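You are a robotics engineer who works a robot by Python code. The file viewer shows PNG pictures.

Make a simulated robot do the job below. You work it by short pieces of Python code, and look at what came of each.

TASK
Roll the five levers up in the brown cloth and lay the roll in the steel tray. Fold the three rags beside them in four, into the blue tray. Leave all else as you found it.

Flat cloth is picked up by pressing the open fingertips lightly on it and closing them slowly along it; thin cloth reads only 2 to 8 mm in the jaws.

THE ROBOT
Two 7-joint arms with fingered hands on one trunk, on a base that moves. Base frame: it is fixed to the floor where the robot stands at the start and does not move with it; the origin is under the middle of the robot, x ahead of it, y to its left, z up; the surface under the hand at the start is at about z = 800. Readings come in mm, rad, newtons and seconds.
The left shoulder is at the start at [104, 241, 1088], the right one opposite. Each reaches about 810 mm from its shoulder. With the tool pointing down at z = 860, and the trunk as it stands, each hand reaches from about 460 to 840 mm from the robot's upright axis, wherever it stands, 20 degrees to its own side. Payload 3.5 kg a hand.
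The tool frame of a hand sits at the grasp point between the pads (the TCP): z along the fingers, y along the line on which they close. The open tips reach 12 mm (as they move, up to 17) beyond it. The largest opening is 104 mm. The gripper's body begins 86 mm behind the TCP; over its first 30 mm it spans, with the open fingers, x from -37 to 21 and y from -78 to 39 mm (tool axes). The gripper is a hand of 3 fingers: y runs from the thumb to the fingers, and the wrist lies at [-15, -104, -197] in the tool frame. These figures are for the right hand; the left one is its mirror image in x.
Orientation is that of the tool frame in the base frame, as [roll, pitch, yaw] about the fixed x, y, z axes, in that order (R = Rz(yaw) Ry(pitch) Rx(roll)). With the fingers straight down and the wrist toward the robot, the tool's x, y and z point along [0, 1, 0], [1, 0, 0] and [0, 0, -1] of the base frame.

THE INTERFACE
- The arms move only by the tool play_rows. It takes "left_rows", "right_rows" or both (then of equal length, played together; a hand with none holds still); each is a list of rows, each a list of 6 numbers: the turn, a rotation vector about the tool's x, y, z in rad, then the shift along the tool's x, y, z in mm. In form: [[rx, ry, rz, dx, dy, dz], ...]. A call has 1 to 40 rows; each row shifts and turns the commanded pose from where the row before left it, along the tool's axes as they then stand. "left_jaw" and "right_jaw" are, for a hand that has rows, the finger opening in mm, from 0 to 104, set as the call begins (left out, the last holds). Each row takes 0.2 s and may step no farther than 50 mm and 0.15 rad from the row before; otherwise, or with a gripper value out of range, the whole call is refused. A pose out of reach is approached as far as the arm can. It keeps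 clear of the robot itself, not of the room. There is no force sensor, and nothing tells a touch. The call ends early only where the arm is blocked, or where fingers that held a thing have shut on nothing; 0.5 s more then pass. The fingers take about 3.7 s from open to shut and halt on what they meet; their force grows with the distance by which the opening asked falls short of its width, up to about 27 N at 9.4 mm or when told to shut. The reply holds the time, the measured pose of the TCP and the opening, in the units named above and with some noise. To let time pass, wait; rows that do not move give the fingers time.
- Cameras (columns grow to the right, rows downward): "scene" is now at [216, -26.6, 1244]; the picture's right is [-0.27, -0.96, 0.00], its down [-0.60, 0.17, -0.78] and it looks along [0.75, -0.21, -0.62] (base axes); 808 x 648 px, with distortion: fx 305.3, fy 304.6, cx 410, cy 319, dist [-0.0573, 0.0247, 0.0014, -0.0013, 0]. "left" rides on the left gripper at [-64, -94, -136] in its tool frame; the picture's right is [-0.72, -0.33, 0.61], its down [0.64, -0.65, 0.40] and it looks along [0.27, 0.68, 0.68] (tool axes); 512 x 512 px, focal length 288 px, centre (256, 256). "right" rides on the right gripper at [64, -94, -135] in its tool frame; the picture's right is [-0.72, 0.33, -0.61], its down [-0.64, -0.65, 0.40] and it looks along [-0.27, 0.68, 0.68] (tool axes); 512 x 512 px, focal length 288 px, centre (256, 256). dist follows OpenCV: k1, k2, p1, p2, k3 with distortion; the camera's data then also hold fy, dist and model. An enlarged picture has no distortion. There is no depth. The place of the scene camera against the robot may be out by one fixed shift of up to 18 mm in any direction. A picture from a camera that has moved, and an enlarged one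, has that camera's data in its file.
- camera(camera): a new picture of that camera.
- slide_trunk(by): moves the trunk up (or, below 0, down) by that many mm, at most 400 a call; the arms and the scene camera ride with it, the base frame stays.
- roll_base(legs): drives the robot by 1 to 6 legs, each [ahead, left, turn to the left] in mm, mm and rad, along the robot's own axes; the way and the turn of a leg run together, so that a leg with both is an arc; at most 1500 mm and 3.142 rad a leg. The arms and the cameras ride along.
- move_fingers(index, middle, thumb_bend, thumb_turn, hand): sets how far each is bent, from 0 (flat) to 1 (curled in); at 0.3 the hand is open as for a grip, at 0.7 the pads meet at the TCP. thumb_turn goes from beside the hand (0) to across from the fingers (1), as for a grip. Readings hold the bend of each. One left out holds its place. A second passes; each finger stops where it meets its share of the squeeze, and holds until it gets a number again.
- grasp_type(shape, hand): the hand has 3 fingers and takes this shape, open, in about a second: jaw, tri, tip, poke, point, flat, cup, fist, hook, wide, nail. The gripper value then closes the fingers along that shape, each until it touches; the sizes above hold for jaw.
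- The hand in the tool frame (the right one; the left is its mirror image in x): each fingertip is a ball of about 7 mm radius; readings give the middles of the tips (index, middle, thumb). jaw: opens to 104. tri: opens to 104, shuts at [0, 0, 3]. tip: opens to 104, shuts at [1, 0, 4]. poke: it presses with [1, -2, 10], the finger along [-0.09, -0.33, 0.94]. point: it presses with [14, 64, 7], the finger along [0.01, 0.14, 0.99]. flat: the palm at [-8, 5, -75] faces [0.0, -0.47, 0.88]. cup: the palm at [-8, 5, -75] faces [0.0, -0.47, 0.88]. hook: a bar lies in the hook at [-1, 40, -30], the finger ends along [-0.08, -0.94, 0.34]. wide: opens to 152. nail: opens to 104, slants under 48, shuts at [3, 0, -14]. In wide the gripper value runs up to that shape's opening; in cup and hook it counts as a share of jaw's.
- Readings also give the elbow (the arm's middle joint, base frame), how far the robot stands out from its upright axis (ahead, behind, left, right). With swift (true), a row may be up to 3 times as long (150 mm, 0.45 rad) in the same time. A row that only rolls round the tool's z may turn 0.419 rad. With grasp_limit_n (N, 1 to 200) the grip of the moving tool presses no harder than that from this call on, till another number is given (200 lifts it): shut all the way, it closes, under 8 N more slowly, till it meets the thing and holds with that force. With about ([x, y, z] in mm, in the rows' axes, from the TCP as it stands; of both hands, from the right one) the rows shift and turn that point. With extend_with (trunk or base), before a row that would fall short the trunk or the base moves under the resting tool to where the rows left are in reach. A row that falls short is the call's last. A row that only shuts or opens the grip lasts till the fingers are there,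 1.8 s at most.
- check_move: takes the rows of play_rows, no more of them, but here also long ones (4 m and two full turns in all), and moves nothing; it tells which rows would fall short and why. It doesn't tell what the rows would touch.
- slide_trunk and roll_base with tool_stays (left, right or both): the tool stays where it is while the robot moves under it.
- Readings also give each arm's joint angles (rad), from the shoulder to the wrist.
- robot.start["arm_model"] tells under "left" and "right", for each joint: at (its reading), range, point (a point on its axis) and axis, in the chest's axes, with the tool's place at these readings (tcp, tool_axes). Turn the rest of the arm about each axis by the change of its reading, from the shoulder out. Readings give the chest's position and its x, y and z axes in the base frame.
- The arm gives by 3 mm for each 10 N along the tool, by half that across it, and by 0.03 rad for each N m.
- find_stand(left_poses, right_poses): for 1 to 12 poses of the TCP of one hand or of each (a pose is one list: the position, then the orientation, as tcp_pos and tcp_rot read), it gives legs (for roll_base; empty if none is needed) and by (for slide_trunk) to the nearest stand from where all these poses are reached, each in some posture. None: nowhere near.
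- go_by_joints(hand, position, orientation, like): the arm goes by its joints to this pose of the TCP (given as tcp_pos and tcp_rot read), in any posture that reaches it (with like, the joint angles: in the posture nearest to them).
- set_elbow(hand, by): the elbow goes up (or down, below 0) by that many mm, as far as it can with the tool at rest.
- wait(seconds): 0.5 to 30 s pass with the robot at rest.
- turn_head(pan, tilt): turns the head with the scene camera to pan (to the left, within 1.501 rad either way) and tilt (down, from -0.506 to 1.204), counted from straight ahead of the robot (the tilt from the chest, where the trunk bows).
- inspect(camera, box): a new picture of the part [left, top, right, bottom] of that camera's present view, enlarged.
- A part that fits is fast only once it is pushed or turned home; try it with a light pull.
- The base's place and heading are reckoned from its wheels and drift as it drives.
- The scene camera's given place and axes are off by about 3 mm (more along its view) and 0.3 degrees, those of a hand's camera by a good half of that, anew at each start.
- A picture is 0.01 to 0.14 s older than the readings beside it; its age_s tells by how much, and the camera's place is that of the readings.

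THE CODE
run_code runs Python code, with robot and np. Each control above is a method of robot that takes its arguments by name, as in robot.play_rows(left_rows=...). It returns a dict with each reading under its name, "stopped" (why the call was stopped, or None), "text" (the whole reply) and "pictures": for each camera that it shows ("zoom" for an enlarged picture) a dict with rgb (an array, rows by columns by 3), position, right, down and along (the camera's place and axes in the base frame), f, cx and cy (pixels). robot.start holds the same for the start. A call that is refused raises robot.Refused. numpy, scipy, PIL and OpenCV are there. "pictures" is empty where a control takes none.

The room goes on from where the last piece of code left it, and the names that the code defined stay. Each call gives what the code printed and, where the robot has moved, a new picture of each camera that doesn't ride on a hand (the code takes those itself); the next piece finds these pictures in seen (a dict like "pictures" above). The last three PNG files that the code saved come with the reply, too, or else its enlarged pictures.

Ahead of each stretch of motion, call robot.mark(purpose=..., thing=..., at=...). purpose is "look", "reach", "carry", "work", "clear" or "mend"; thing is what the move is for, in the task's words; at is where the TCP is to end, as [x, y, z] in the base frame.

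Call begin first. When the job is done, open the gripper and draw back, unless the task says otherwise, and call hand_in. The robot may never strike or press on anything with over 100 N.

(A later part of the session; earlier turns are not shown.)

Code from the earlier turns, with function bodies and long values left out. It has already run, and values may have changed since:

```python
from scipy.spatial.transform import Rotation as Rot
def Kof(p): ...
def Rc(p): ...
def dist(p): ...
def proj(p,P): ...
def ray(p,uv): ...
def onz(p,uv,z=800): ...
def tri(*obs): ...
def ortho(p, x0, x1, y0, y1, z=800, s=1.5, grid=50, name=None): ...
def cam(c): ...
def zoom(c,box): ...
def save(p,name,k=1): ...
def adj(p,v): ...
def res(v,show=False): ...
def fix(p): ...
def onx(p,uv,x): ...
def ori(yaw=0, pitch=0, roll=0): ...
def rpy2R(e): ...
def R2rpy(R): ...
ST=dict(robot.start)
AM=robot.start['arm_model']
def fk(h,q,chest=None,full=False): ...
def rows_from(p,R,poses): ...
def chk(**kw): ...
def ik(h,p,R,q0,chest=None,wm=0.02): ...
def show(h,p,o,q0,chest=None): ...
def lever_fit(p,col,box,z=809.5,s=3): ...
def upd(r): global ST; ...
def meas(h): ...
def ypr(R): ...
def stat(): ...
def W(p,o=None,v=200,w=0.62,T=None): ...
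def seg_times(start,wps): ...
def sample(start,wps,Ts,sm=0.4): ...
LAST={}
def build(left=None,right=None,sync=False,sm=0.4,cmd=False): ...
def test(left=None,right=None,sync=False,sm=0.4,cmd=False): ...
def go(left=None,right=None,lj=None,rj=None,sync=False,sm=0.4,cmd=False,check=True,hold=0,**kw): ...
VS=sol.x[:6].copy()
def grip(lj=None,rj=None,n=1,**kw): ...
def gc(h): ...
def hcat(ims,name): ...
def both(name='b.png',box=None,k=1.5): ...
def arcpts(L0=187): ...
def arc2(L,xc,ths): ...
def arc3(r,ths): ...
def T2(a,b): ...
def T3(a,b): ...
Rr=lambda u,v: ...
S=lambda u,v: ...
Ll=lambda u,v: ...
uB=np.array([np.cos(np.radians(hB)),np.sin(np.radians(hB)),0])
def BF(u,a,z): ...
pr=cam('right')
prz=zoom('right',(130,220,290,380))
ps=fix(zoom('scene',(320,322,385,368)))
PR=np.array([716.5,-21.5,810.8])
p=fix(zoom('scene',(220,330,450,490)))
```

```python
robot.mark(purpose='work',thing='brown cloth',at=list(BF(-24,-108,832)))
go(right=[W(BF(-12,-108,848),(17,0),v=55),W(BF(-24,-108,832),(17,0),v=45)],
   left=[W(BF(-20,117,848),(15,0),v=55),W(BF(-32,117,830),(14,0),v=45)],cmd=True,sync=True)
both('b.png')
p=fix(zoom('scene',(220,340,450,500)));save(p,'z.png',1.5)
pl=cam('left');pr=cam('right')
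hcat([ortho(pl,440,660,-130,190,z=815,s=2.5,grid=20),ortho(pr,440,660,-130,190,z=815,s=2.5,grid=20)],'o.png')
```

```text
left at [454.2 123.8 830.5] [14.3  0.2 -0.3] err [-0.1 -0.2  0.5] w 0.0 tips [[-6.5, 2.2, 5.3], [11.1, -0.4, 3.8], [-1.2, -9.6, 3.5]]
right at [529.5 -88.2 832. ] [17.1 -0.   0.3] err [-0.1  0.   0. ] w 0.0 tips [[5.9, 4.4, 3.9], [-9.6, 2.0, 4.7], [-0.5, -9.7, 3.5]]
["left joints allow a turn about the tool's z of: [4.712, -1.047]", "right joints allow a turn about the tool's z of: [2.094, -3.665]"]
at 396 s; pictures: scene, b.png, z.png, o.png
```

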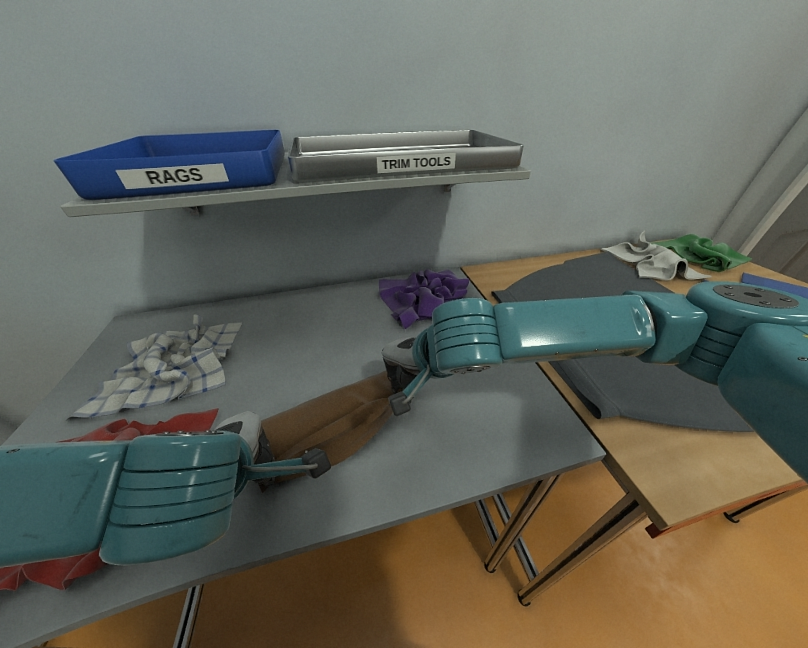

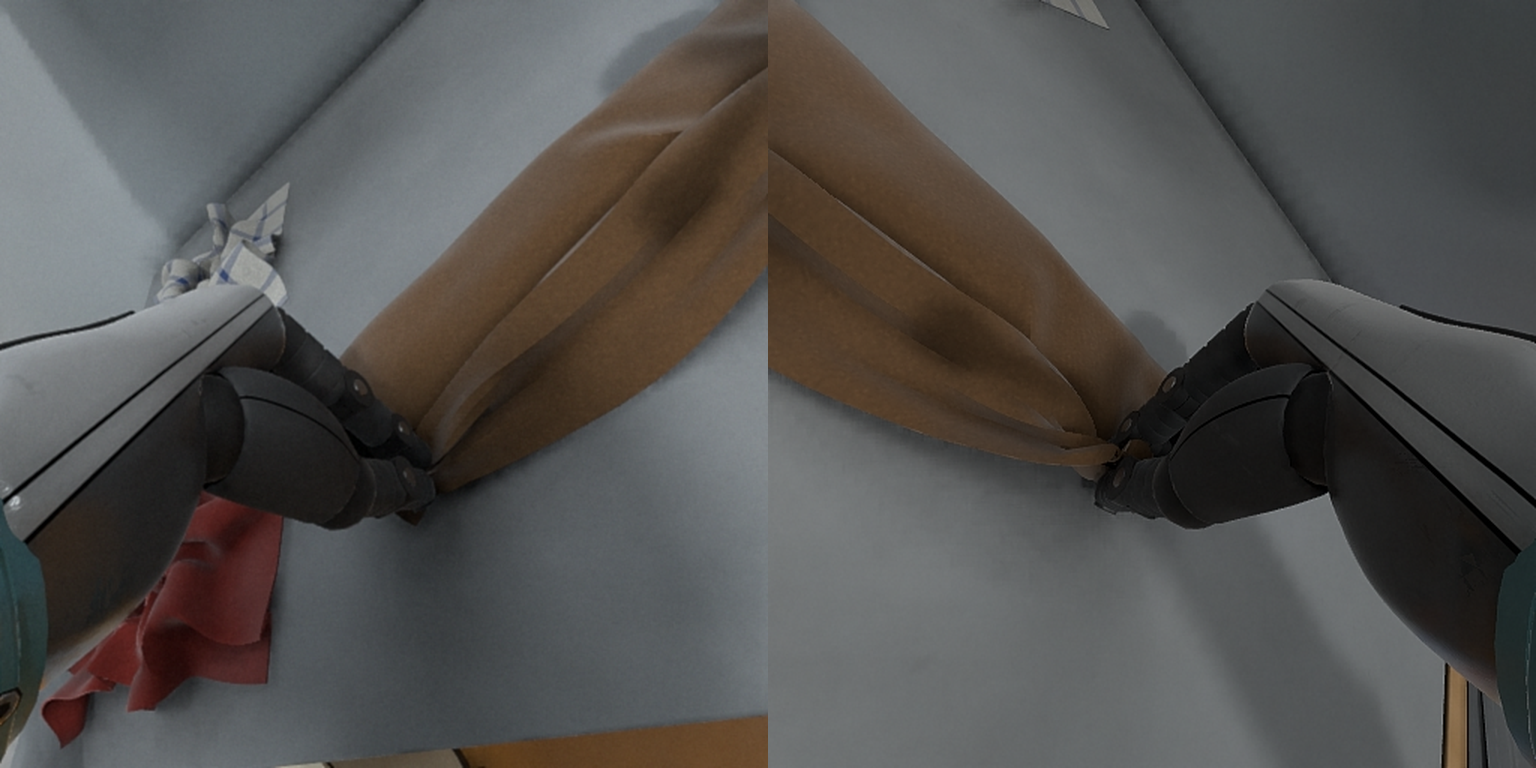

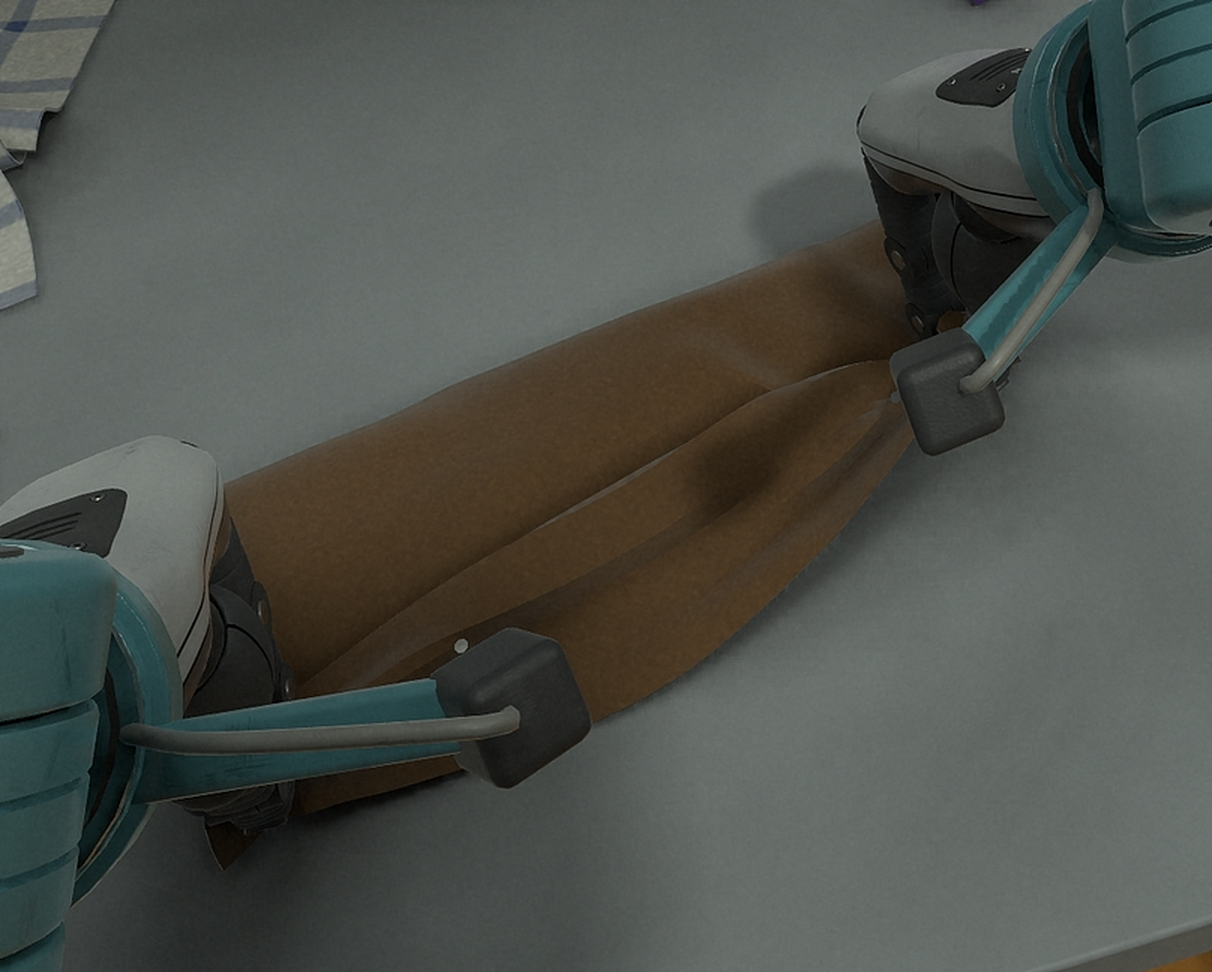

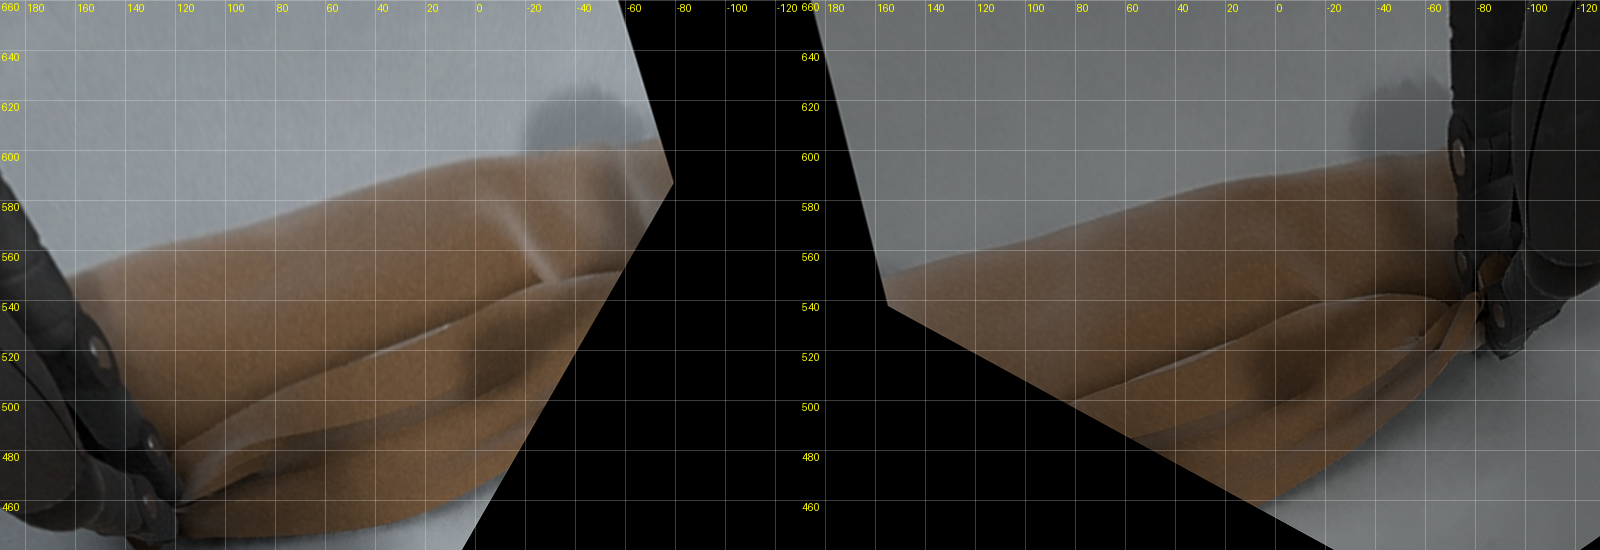

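```python
robot.mark(purpose='work',thing='brown cloth',at=list(BF(-24,-108,816)))
go(right=[W(BF(-24,-108,816),(17,0),v=40)],left=[W(BF(-31,117,816),(14,0),v=40)],cmd=True,sync=True)
robot.mark(purpose='clear',thing='brown cloth',at=list(BF(-40,-125,880)))
R_=[W(BF(-44,-109,815),(17,0),T=1.2),W(BF(-44,-112,845),(17,0),v=90),W(BF(-10,-135,890),(17,0),v=130)]
L_=[W(BF(-48,118,815),(12,0),T=1.2),W(BF(-46,122,845),(12,0),v=90),W(BF(20,185,890),(10,0),v=130)]
print(test(left=L_,right=R_,cmd=True,sync=True))
go(right=R_,left=L_,lj=32,rj=32,cmd=True,sync=True)
both('b.png')
p=fix(zoom('scene',(220,340,450,500)));save(p,'z.png',1.5)
ortho(p,400,660,-150,200,z=803,s=2.6,grid=20,name='o.png')
```

```text
left at [454.9 123.9 816.7] [14.3  0.2 -0.3] err [-0.4 -0.4  0.7] w 0.0 tips [[-6.5, 2.2, 5.3], [11.1, -0.4, 3.8], [0.0, -9.5, 4.1]]
right at [529.6 -87.8 817.2] [17.1 -0.   0.3] err [0.  0.4 1.2] w 0.0 tips [[5.5, 3.2, 3.7], [-9.6, 2.0, 4.7], [-0.5, -9.7, 3.5]]
["left joints allow a turn about the tool's z of: [1.396, -1.047]", "right joints allow a turn about the tool's z of: [2.094, -3.665]"]
every row is in reach
left at [483.1 204.7 890.6] [10.4 -0.1 -0.2] err [-0.3  0.2  0.6] w 33.2 tips [[-7.0, 23.1, 3.8], [11.1, 23.2, 3.7], [0.2, -23.8, 3.1]]
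right at [ 551.  -109.5  890.1] [17.1 -0.1  0.3] err [-0.1  0.3  0.1] w 33.0 tips [[5.9, 22.6, 3.5], [-10.9, 22.5, 3.8], [0.1, -24.1, 2.0]]
["left joints allow a turn about the tool's z of: [4.189, -1.571]", "right joints allow a turn about the tool's z of: [2.443, -3.316]"]
at 402 s; pictures: scene, b.png, z.png, o.png
```

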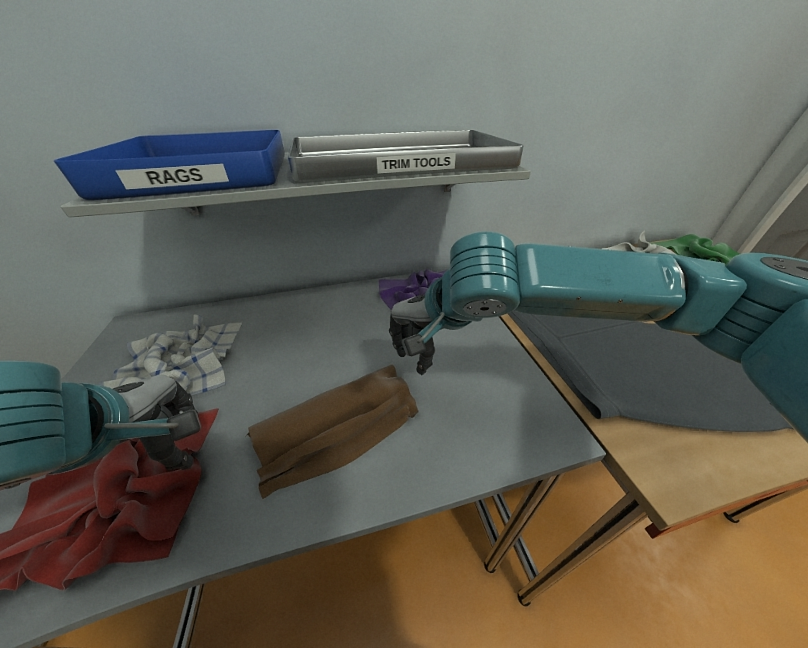

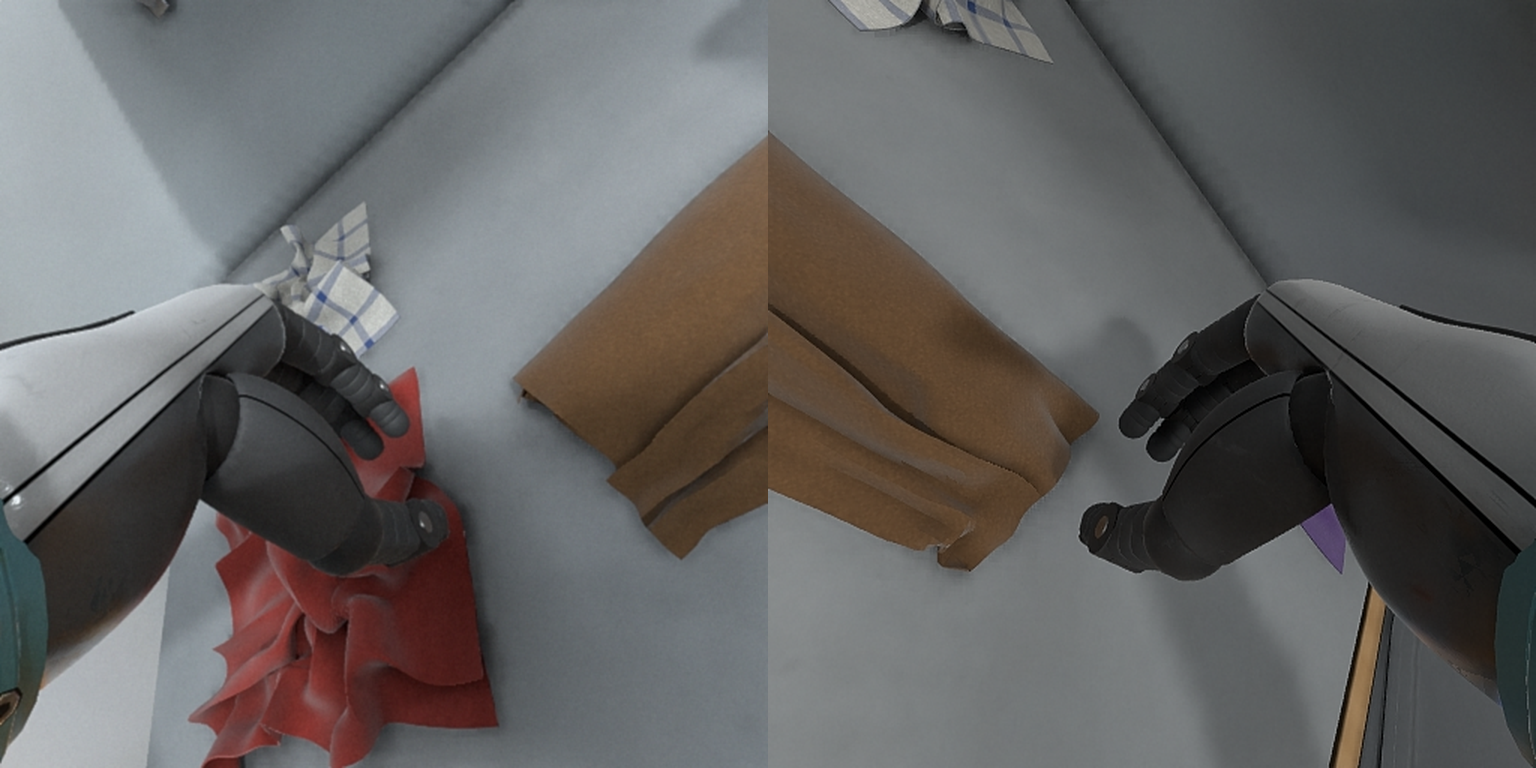

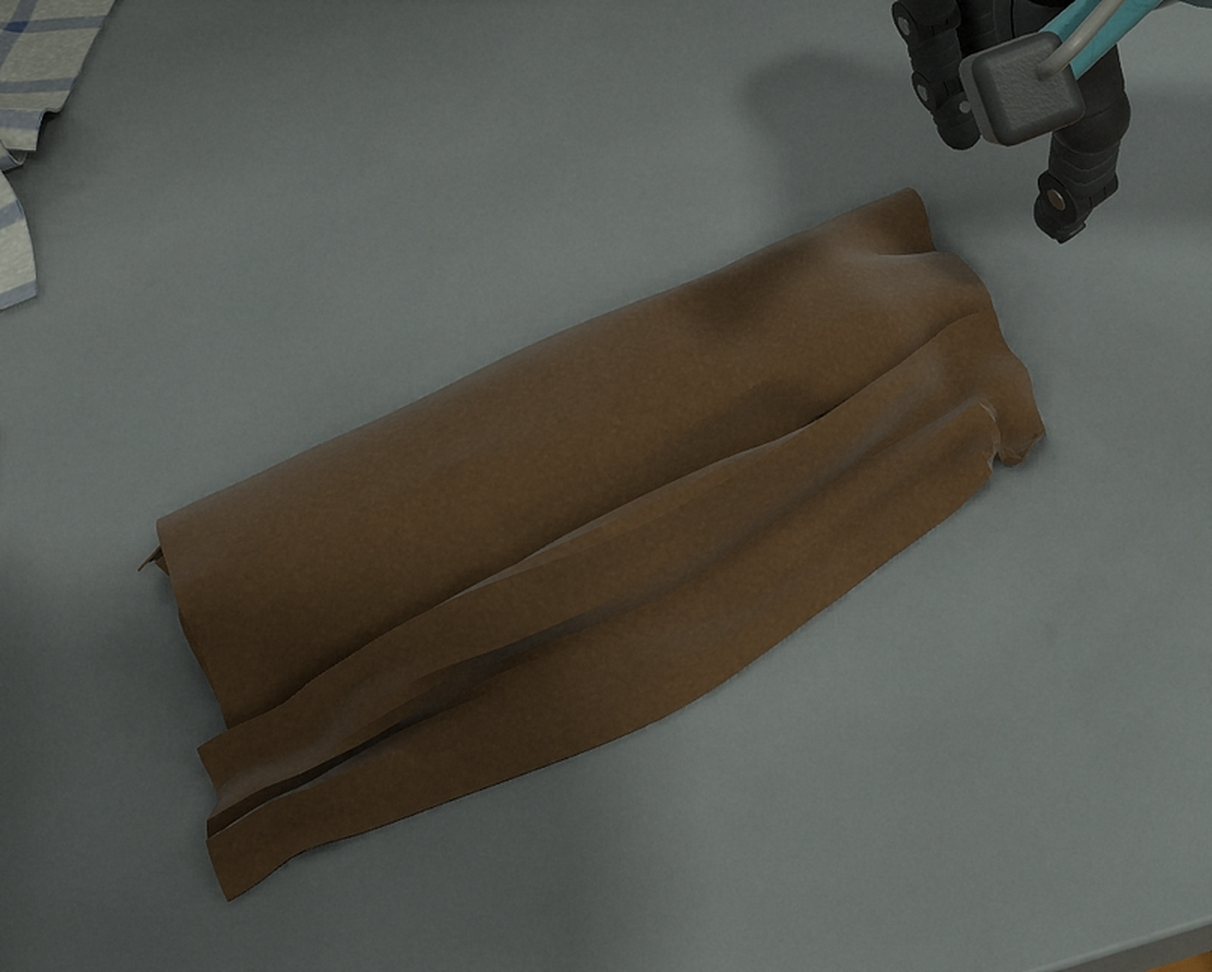

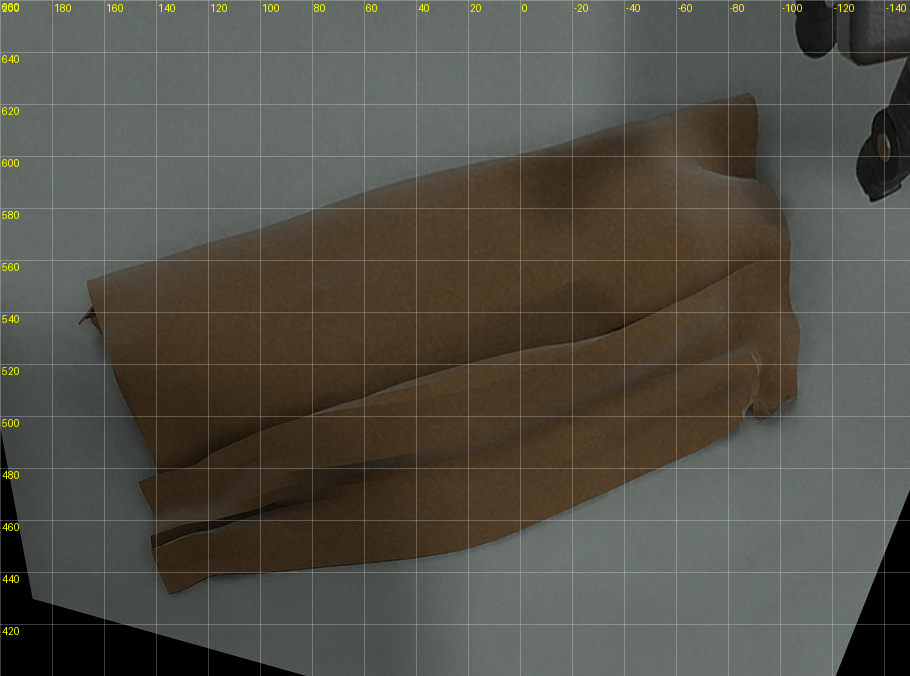

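```python
def P6(p,o): return list(map(float,p))+list(map(float,R2rpy(ori(*o))))
for poses in ([P6((552,32,812),(17,0)),P6((600,-80,1240),(5,0)),P6((800,-150,1240),(0,0)),P6((770,-150,1148),(0,0))],
              [P6((552,32,812),(17,0)),P6((600,-80,1240),(5,0)),P6((800,-120,1240),(0,15)),P6((770,-120,1148),(0,10))]):
    r=robot.find_stand(right_poses=poses);print(r['text'])
print(VS)
```

```text
legs: [[225.0, 75.0, 0.0]]
by: 100.0
legs: [[150.0, 0.0, 0.0], [0.0, 0.0, 0.262]]
by: 0.0
[ 6.3 16.1 -1.8 -0.   0.  -0. ]
at 402 s; pictures: scene
```

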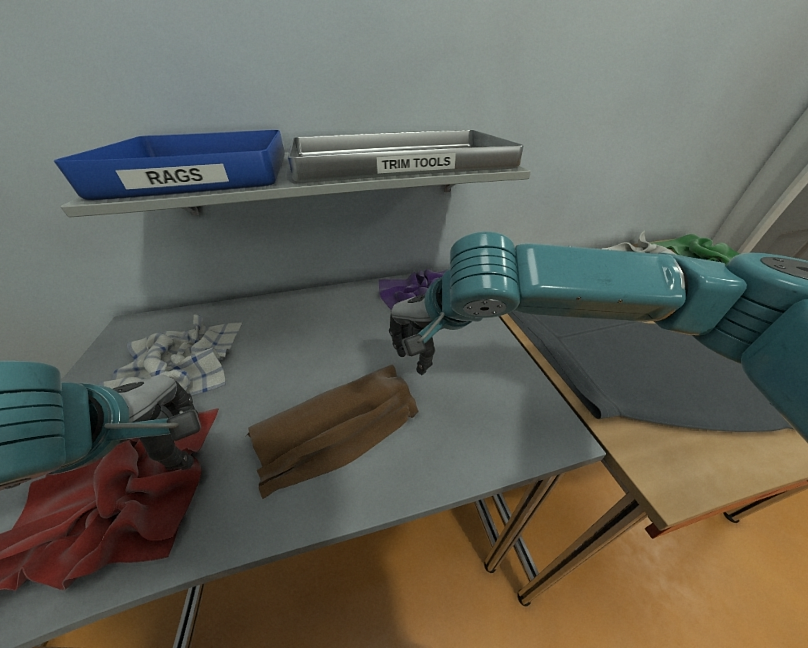

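```python
cp0=np.array(ST['chest position']);cR0=np.array(ST['chest axes']).T
q0=np.array(ST['right_joints']) if 'right_joints' in ST else None
print([k for k in ST if k.startswith('right')], AM['right']['range'])
def chain(h,path,chest,q):
    out=[]
    for p,o in path:
        q,e,er,m,pts=ik(h,np.array(p,float),ori(*o),q,chest)
        out.append('%.0f/%.2f m%.2f(j%d)'%(e,er,m.min(),m.argmin()+1))
    return out,pts[3].round(),q
path=[((552,32,812),(17,0)),((560,0,950),(12,0)),((580,-80,1100),(5,0)),((600,-130,1240),(0,0)),((800,-150,1240),(0,0)),((770,-150,1148),(0,0))]
key=[k for k in ST if k.startswith('right') and 'joint' in k and 'allow' not in k][0]
q0=np.array(ST[key])
for dx in (0,80,140,200):
  for dz,bow in ((0,13.7),(100,7),(200,0),(300,0)):
    cR=Rot.from_euler('y',bow,degrees=True).as_matrix();cp=np.array([dx+85*bow/13.7,0,1092+dz])
    o,e,q=chain('right',path,(cp,cR),q0);print(dx,dz,o,e)
```

```text
['right_tcp_pos', 'right_tcp_rot', 'right_width', 'right_shape', 'right_bend', 'right_fingertips', 'right_joint angles', 'right_elbow', "right joints allow a turn about the tool's z of"] [[-1.15192, 2.96706], [-0.40143, 2.56563], [-2.56563, 2.56563], [0.03491, 2.51327], [-2.86234, 2.86234], [-2.00713, 2.00713], [-3.00197, 3.00197]]
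0 0 ['0/0.00 m0.65(j2)', '0/0.00 m0.67(j6)', '0/0.00 m0.54(j6)', '0/0.00 m0.36(j6)', '20/0.40 m0.16(j4)', '7/0.15 m0.17(j4)'] [ 379. -204. 1211.]
0 100 ['0/0.00 m0.55(j2)', '0/0.00 m0.68(j2)', '0/0.00 m0.67(j6)', '0/0.00 m0.54(j6)', '20/0.38 m0.17(j4)', '8/0.17 m0.17(j4)'] [ 356. -204. 1259.]
0 200 ['0/0.00 m0.30(j2)', '0/0.00 m0.57(j2)', '0/0.00 m0.76(j6)', '0/0.00 m0.67(j6)', '28/0.44 m0.16(j4)', '17/0.28 m0.16(j4)'] [ 321. -205. 1300.]
0 300 ['30/0.15 m0.14(j2)', '0/0.00 m0.46(j2)', '0/0.00 m0.76(j2)', '0/0.00 m0.74(j6)', '29/0.40 m0.16(j4)', '21/0.29 m0.16(j4)'] [ 318. -206. 1349.]
80 0 ['0/0.00 m0.52(j4)', '0/0.00 m0.46(j4)', '0/0.00 m0.47(j6)', '0/0.00 m0.29(j6)', '7/0.15 m0.17(j4)', '5/0.11 m0.00(j4)'] [ 441. -178. 1235.]
80 100 ['0/0.00 m0.64(j2)', '0/0.00 m0.59(j4)', '0/0.00 m0.58(j4)', '0/0.00 m0.49(j6)', '5/0.10 m0.17(j4)', '5/0.12 m0.00(j4)'] [ 424. -178. 1285.]
80 200 ['0/0.00 m0.51(j2)', '0/0.00 m0.69(j2)', '0/0.00 m0.68(j6)', '0/0.00 m0.63(j6)', '6/0.13 m0.17(j4)', '0/0.00 m0.53(j4)'] [ 402. -253. 1308.]
80 300 ['0/0.00 m0.28(j2)', '0/0.00 m0.61(j2)', '0/0.00 m0.68(j6)', '0/0.00 m0.67(j6)', '4/0.08 m0.17(j4)', '0/0.00 m0.54(j2)'] [ 400. -254. 1352.]
140 0 ['0/0.00 m0.34(j4)', '0/0.00 m0.27(j4)', '0/0.00 m0.42(j6)', '0/0.00 m0.23(j6)', '0/0.00 m0.40(j6)', '0/0.00 m0.50(j6)'] [ 486. -349. 1234.]
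140 100 ['0/0.00 m0.57(j6)', '0/0.00 m0.38(j4)', '0/0.00 m0.35(j4)', '0/0.00 m0.44(j6)', '0/0.00 m0.58(j6)', '0/0.00 m0.65(j6)'] [ 469. -354. 1280.]
140 200 ['0/0.00 m0.58(j2)', '0/0.00 m0.52(j6)', '0/0.00 m0.44(j4)', '0/0.00 m0.58(j4)', '0/0.00 m0.63(j2)', '0/0.00 m0.77(j6)'] [ 447. -336. 1309.]
140 300 ['0/0.00 m0.44(j2)', '0/0.00 m0.68(j2)', '0/0.00 m0.49(j4)', '0/0.00 m0.47(j4)', '0/0.00 m0.71(j2)', '0/0.00 m0.81(j2)'] [ 443. -335. 1339.]
200 0 ['0/0.00 m0.19(j4)', '0/0.00 m0.11(j4)', '0/0.00 m0.27(j4)', '0/0.00 m0.16(j6)', '0/0.00 m0.36(j6)', '0/0.00 m0.44(j6)'] [ 523. -383. 1242.]
200 100 ['0/0.00 m0.43(j6)', '0/0.00 m0.20(j4)', '0/0.00 m0.16(j4)', '0/0.00 m0.38(j6)', '0/0.00 m0.54(j6)', '0/0.00 m0.61(j6)'] [ 506. -389. 1293.]
200 200 ['0/0.00 m0.62(j2)', '0/0.00 m0.39(j6)', '0/0.00 m0.22(j4)', '0/0.00 m0.36(j4)', '0/0.00 m0.68(j6)', '0/0.00 m0.72(j6)'] [ 487. -380. 1322.]
200 300 ['0/0.00 m0.52(j2)', '0/0.00 m0.61(j6)', '0/0.00 m0.28(j4)', '0/0.00 m0.23(j4)', '0/0.00 m0.75(j6)', '0/0.00 m0.77(j6)'] [ 486. -379. 1347.]
at 402 s; pictures: none, as the robot has not moved
```

```python
robot.mark(purpose='reach',thing='roll of levers',at=list(BF(37,-2,858)))
go(right=[W(BF(37,-2,862),(17,0),T=1.6)],left=[W((445,300,890),(-5,0),T=1.6)],rj=78,cmd=True)
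both('b.png')
pl=cam('left');pr=cam('right');p=fix(zoom('scene',(220,340,450,500)))
hcat([ortho(p,440,660,-130,190,z=815,s=2.5,grid=20),ortho(pr,440,660,-130,190,z=815,s=2.5,grid=20)],'o.png')
save(zoom('left',(300,0,512,260)),'l.png',1.6)
print({k:v for k,v in ST.items() if 'stands' in k})
```

```text
left at [444.3 299.9 890.5] [-5.1  0.2  0. ] err [-0.7 -0.1  0.5] w 33.2 tips [[-7.0, 23.1, 3.8], [11.1, 23.2, 3.7], [0.2, -23.8, 3.1]]
right at [555.6  31.  862.2] [17.1 -0.1  0.2] err [-0.3 -0.2  0.2] w 77.7 tips [[6.1, 45.9, 4.6], [-12.0, 46.4, 4.5], [-0.3, -46.6, 3.0]]
["left joints allow a turn about the tool's z of: [3.84, -1.92]", "right joints allow a turn about the tool's z of: [1.745, -2.094]"]
{'stands out': [630.0, 240.0, 600.0, 340.0]}
at 404 s; pictures: scene, b.png, o.png, l.png
```

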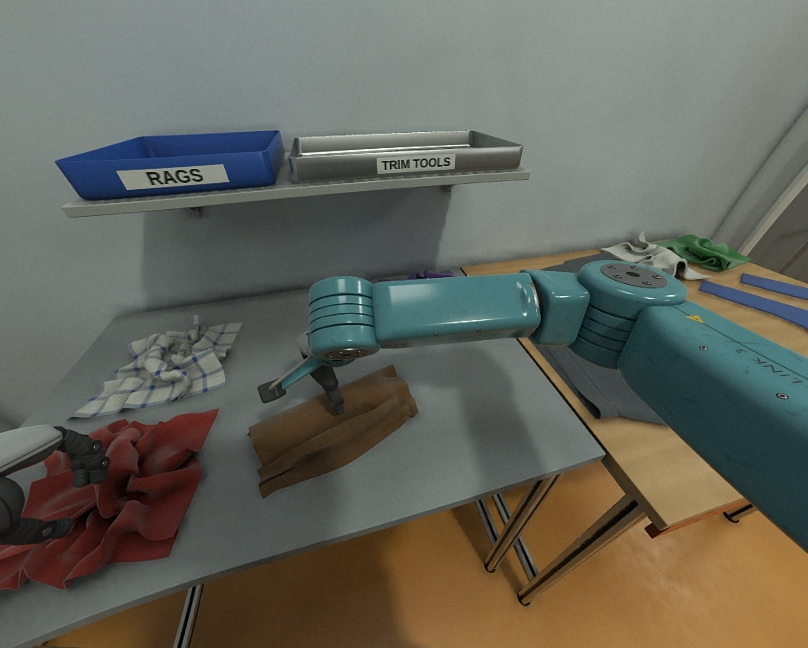

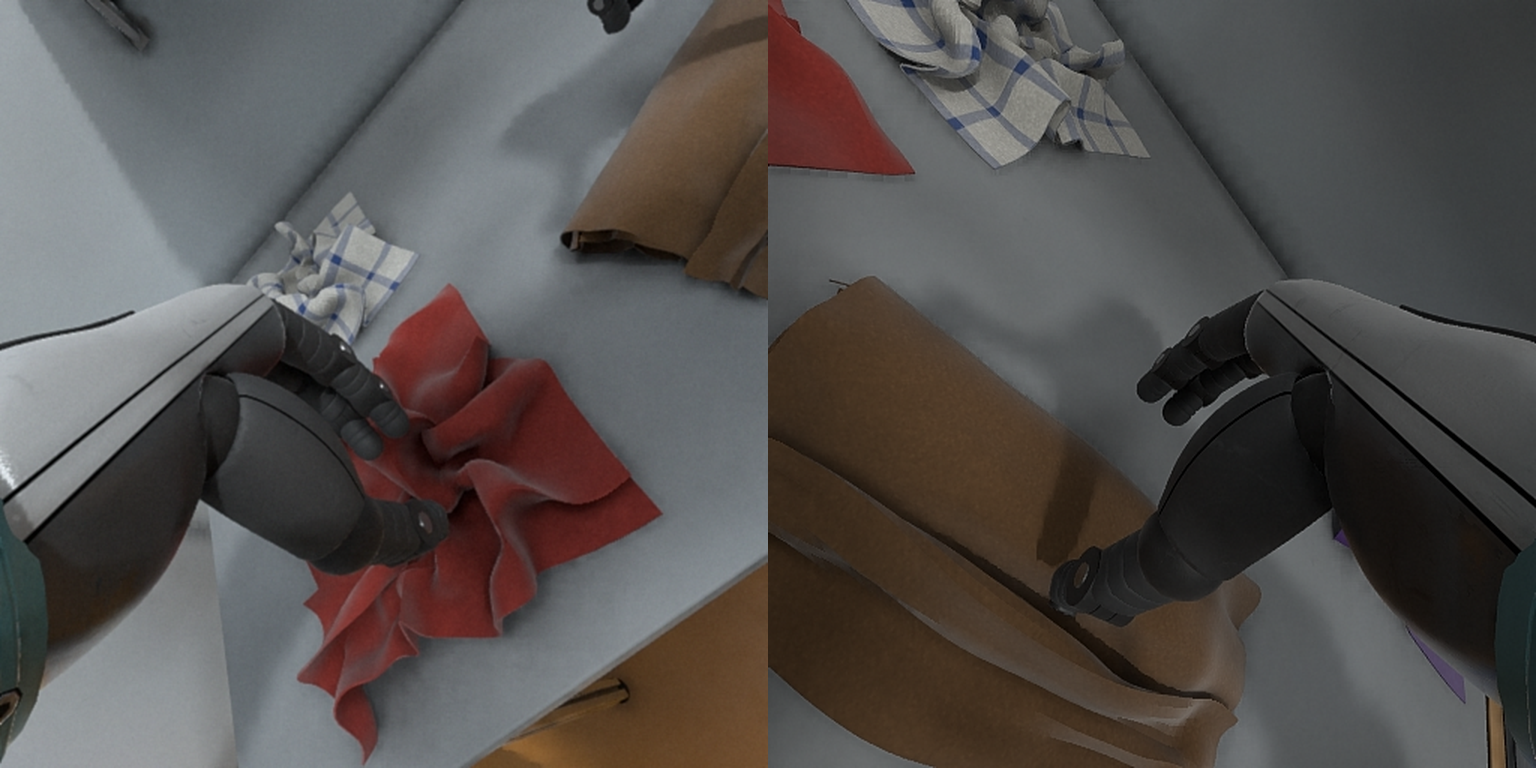

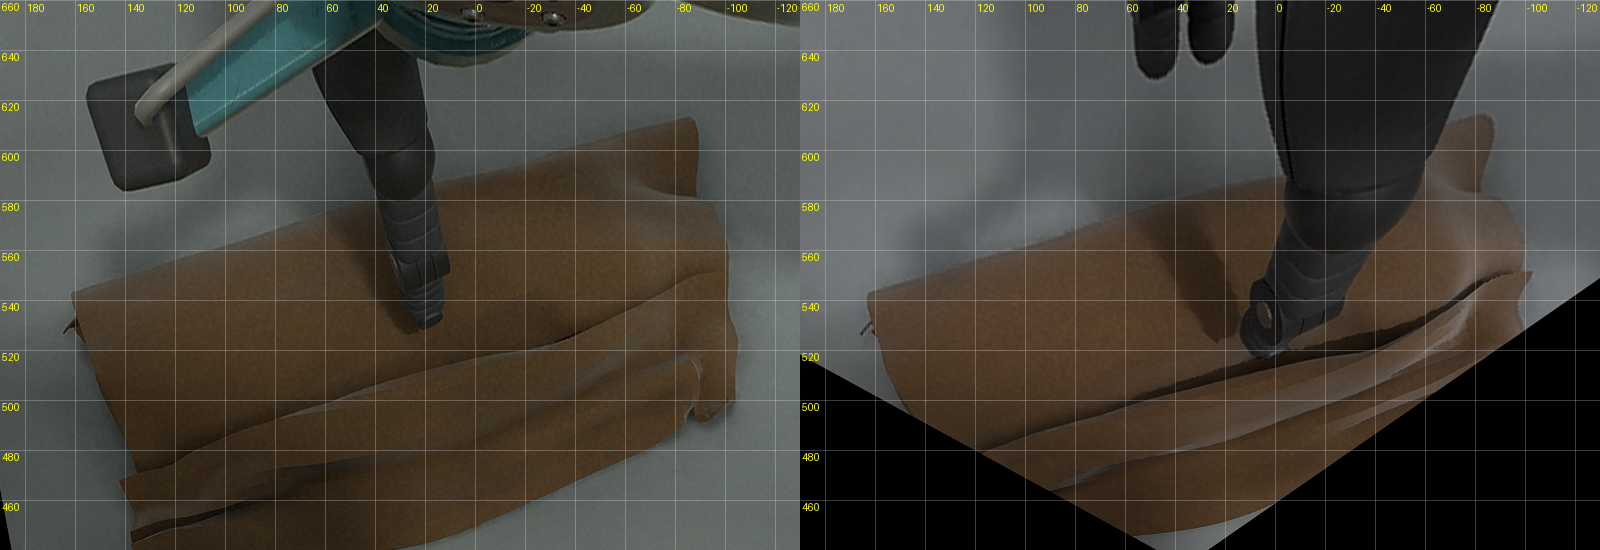

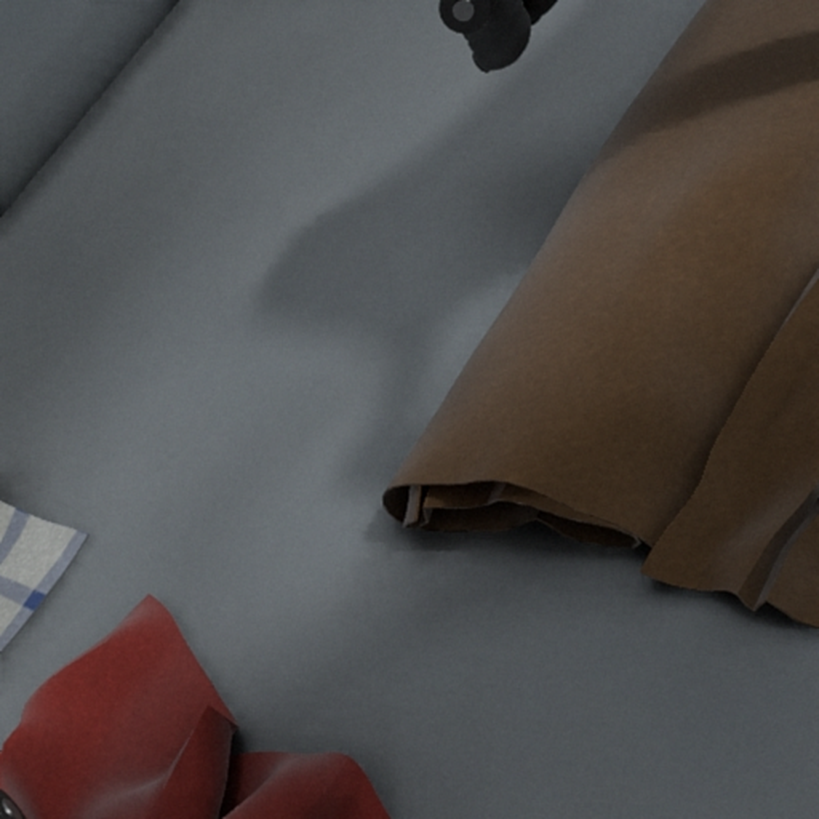

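```python
robot.mark(purpose='reach',thing='roll of levers',at=list(BF(40,-2,812.5)))
go(right=[W(BF(40.5,-2,832),(17,-0.5),v=60),W(BF(40.5,-2,812.3),(17,-0.5),v=35)],rj=71,cmd=True)
both('b0.png')
grip(rj=0,n=3,grasp_limit_n=9)
print(gc('right'))
both('b.png')
save(zoom('scene',(220,340,450,500)),'z.png',1.5)
```

```text
right at [558.8  32.8 813.5] [17.1 -0.8  0.1] err [-0.4  0.5  1.2] w 72.2 tips [[6.7, 43.2, 3.7], [-11.3, 42.2, 4.0], [0.3, -43.9, 2.8]]
["right joints allow a turn about the tool's z of: [1.571, -1.92]"]
right grip w 48.0 at [559.   32.7 813. ] tips [[6.2, 21.6, 4.0], [-10.9, 22.5, 3.7], [-0.2, -44.9, 3.5]] t 408.9
(np.float64(-11.424999999999999), np.float64(52.95))
at 409 s; pictures: scene, b0.png, b.png, z.png
```

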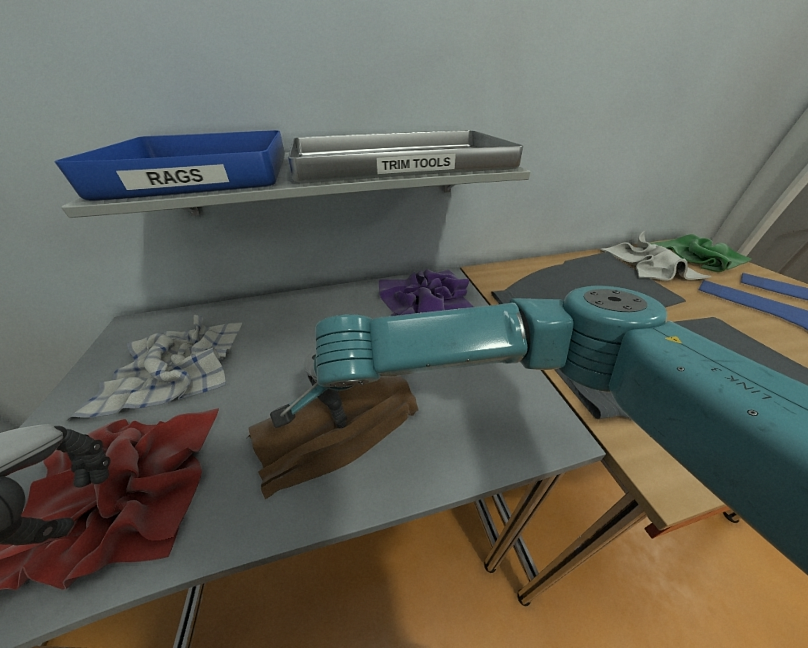

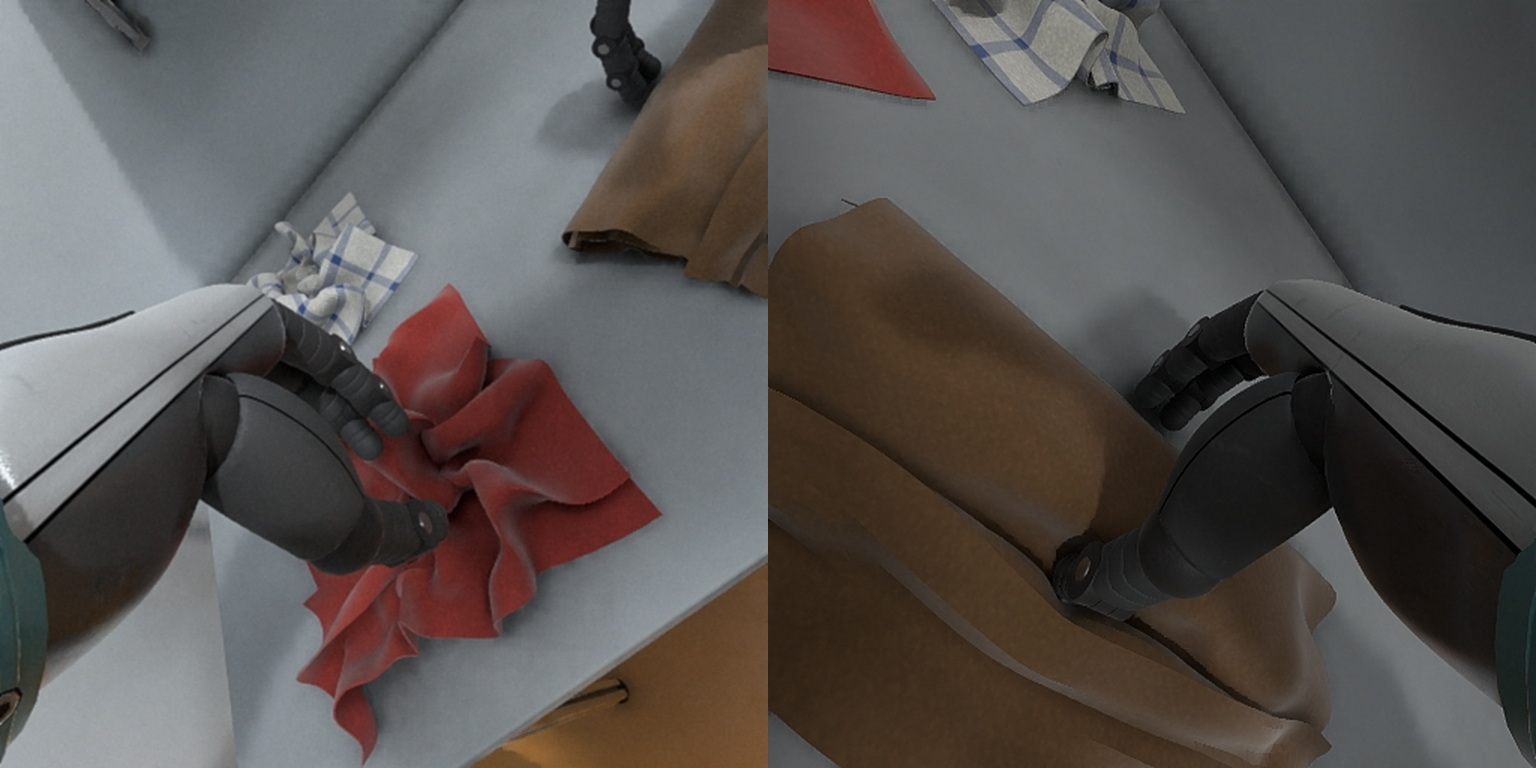

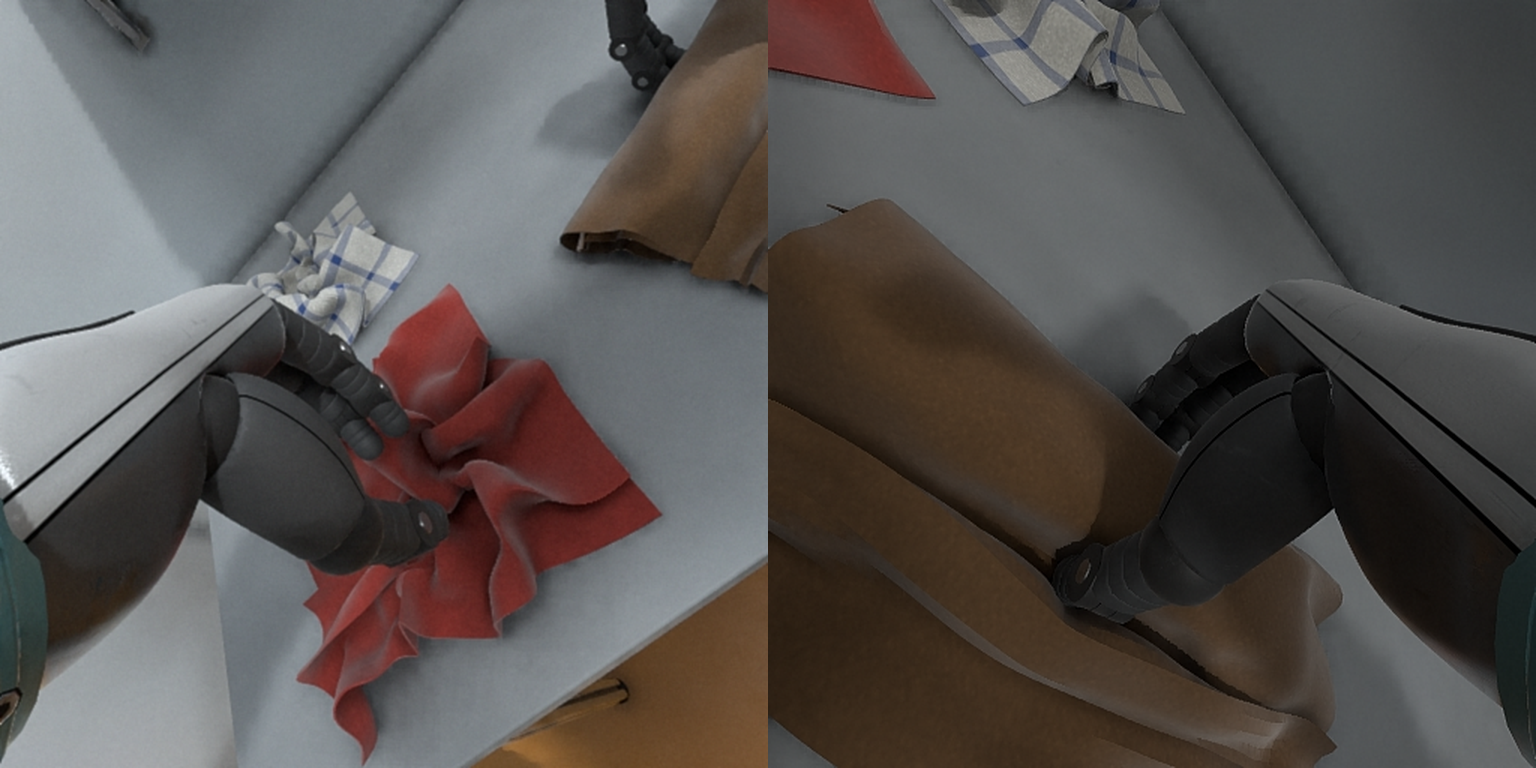

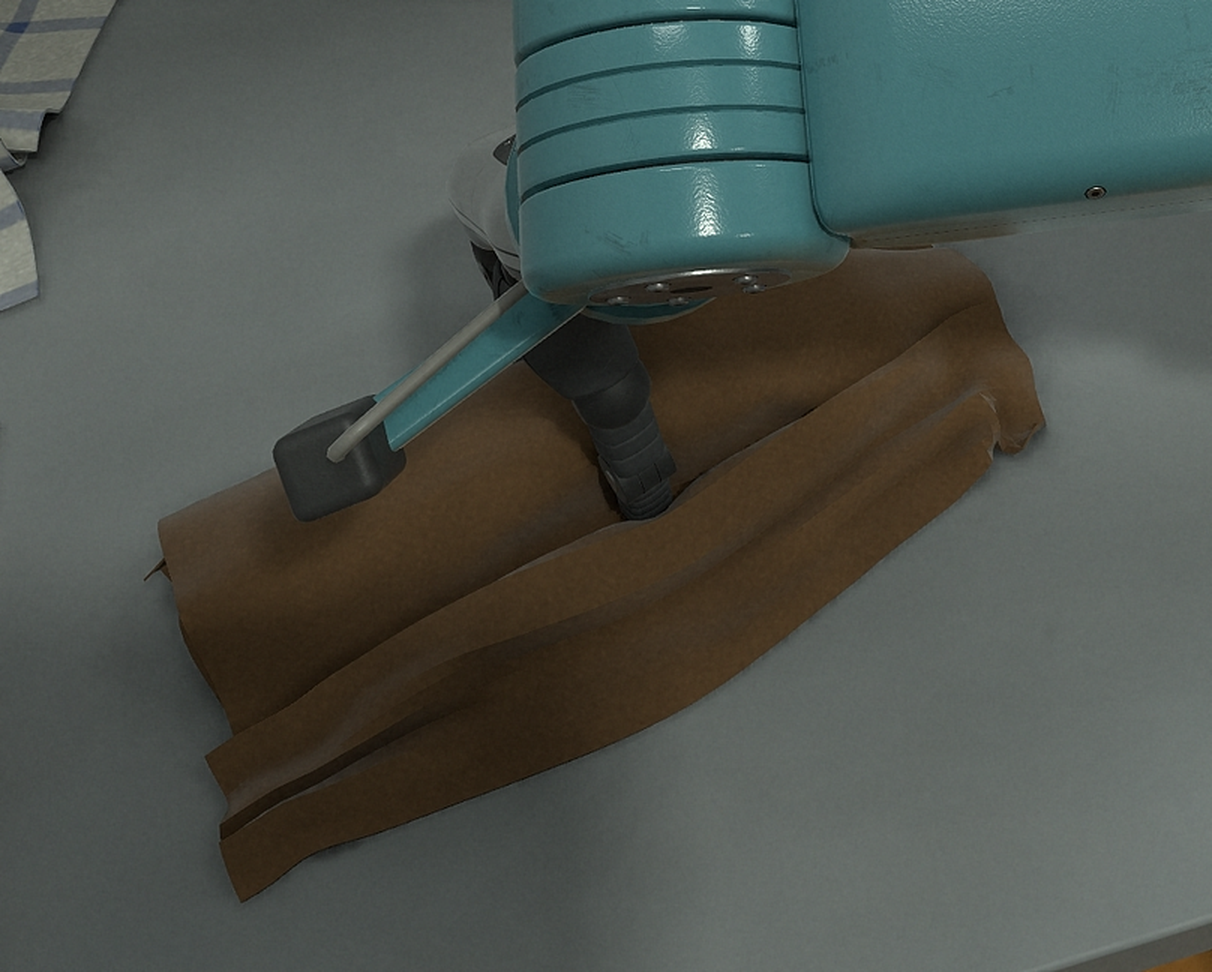

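```python
robot.mark(purpose='carry',thing='roll of levers',at=list(BF(40.5,-2,827)))
go(right=[W(BF(40.5,-2,827),(17,-0.5),v=14)],cmd=True)
print(gc('right'))
both('b.png')
save(zoom('scene',(220,340,450,500)),'z.png',1.5)
save(zoom('left',(300,0,512,260)),'l.png',1.6)
```

```text
right at [558.9  32.6 827.2] [17.  -0.7  0.1] err [-0.3  0.3  0.2] w 25.5 tips [[5.8, 12.1, 4.4], [-11.9, 12.5, 4.6], [-0.6, -33.5, 2.4]]
["right joints allow a turn about the tool's z of: [1.571, -1.92]"]
(np.float64(-10.6), np.float64(31.799999999999997))
at 414 s; pictures: scene, b.png, z.png, l.png
```

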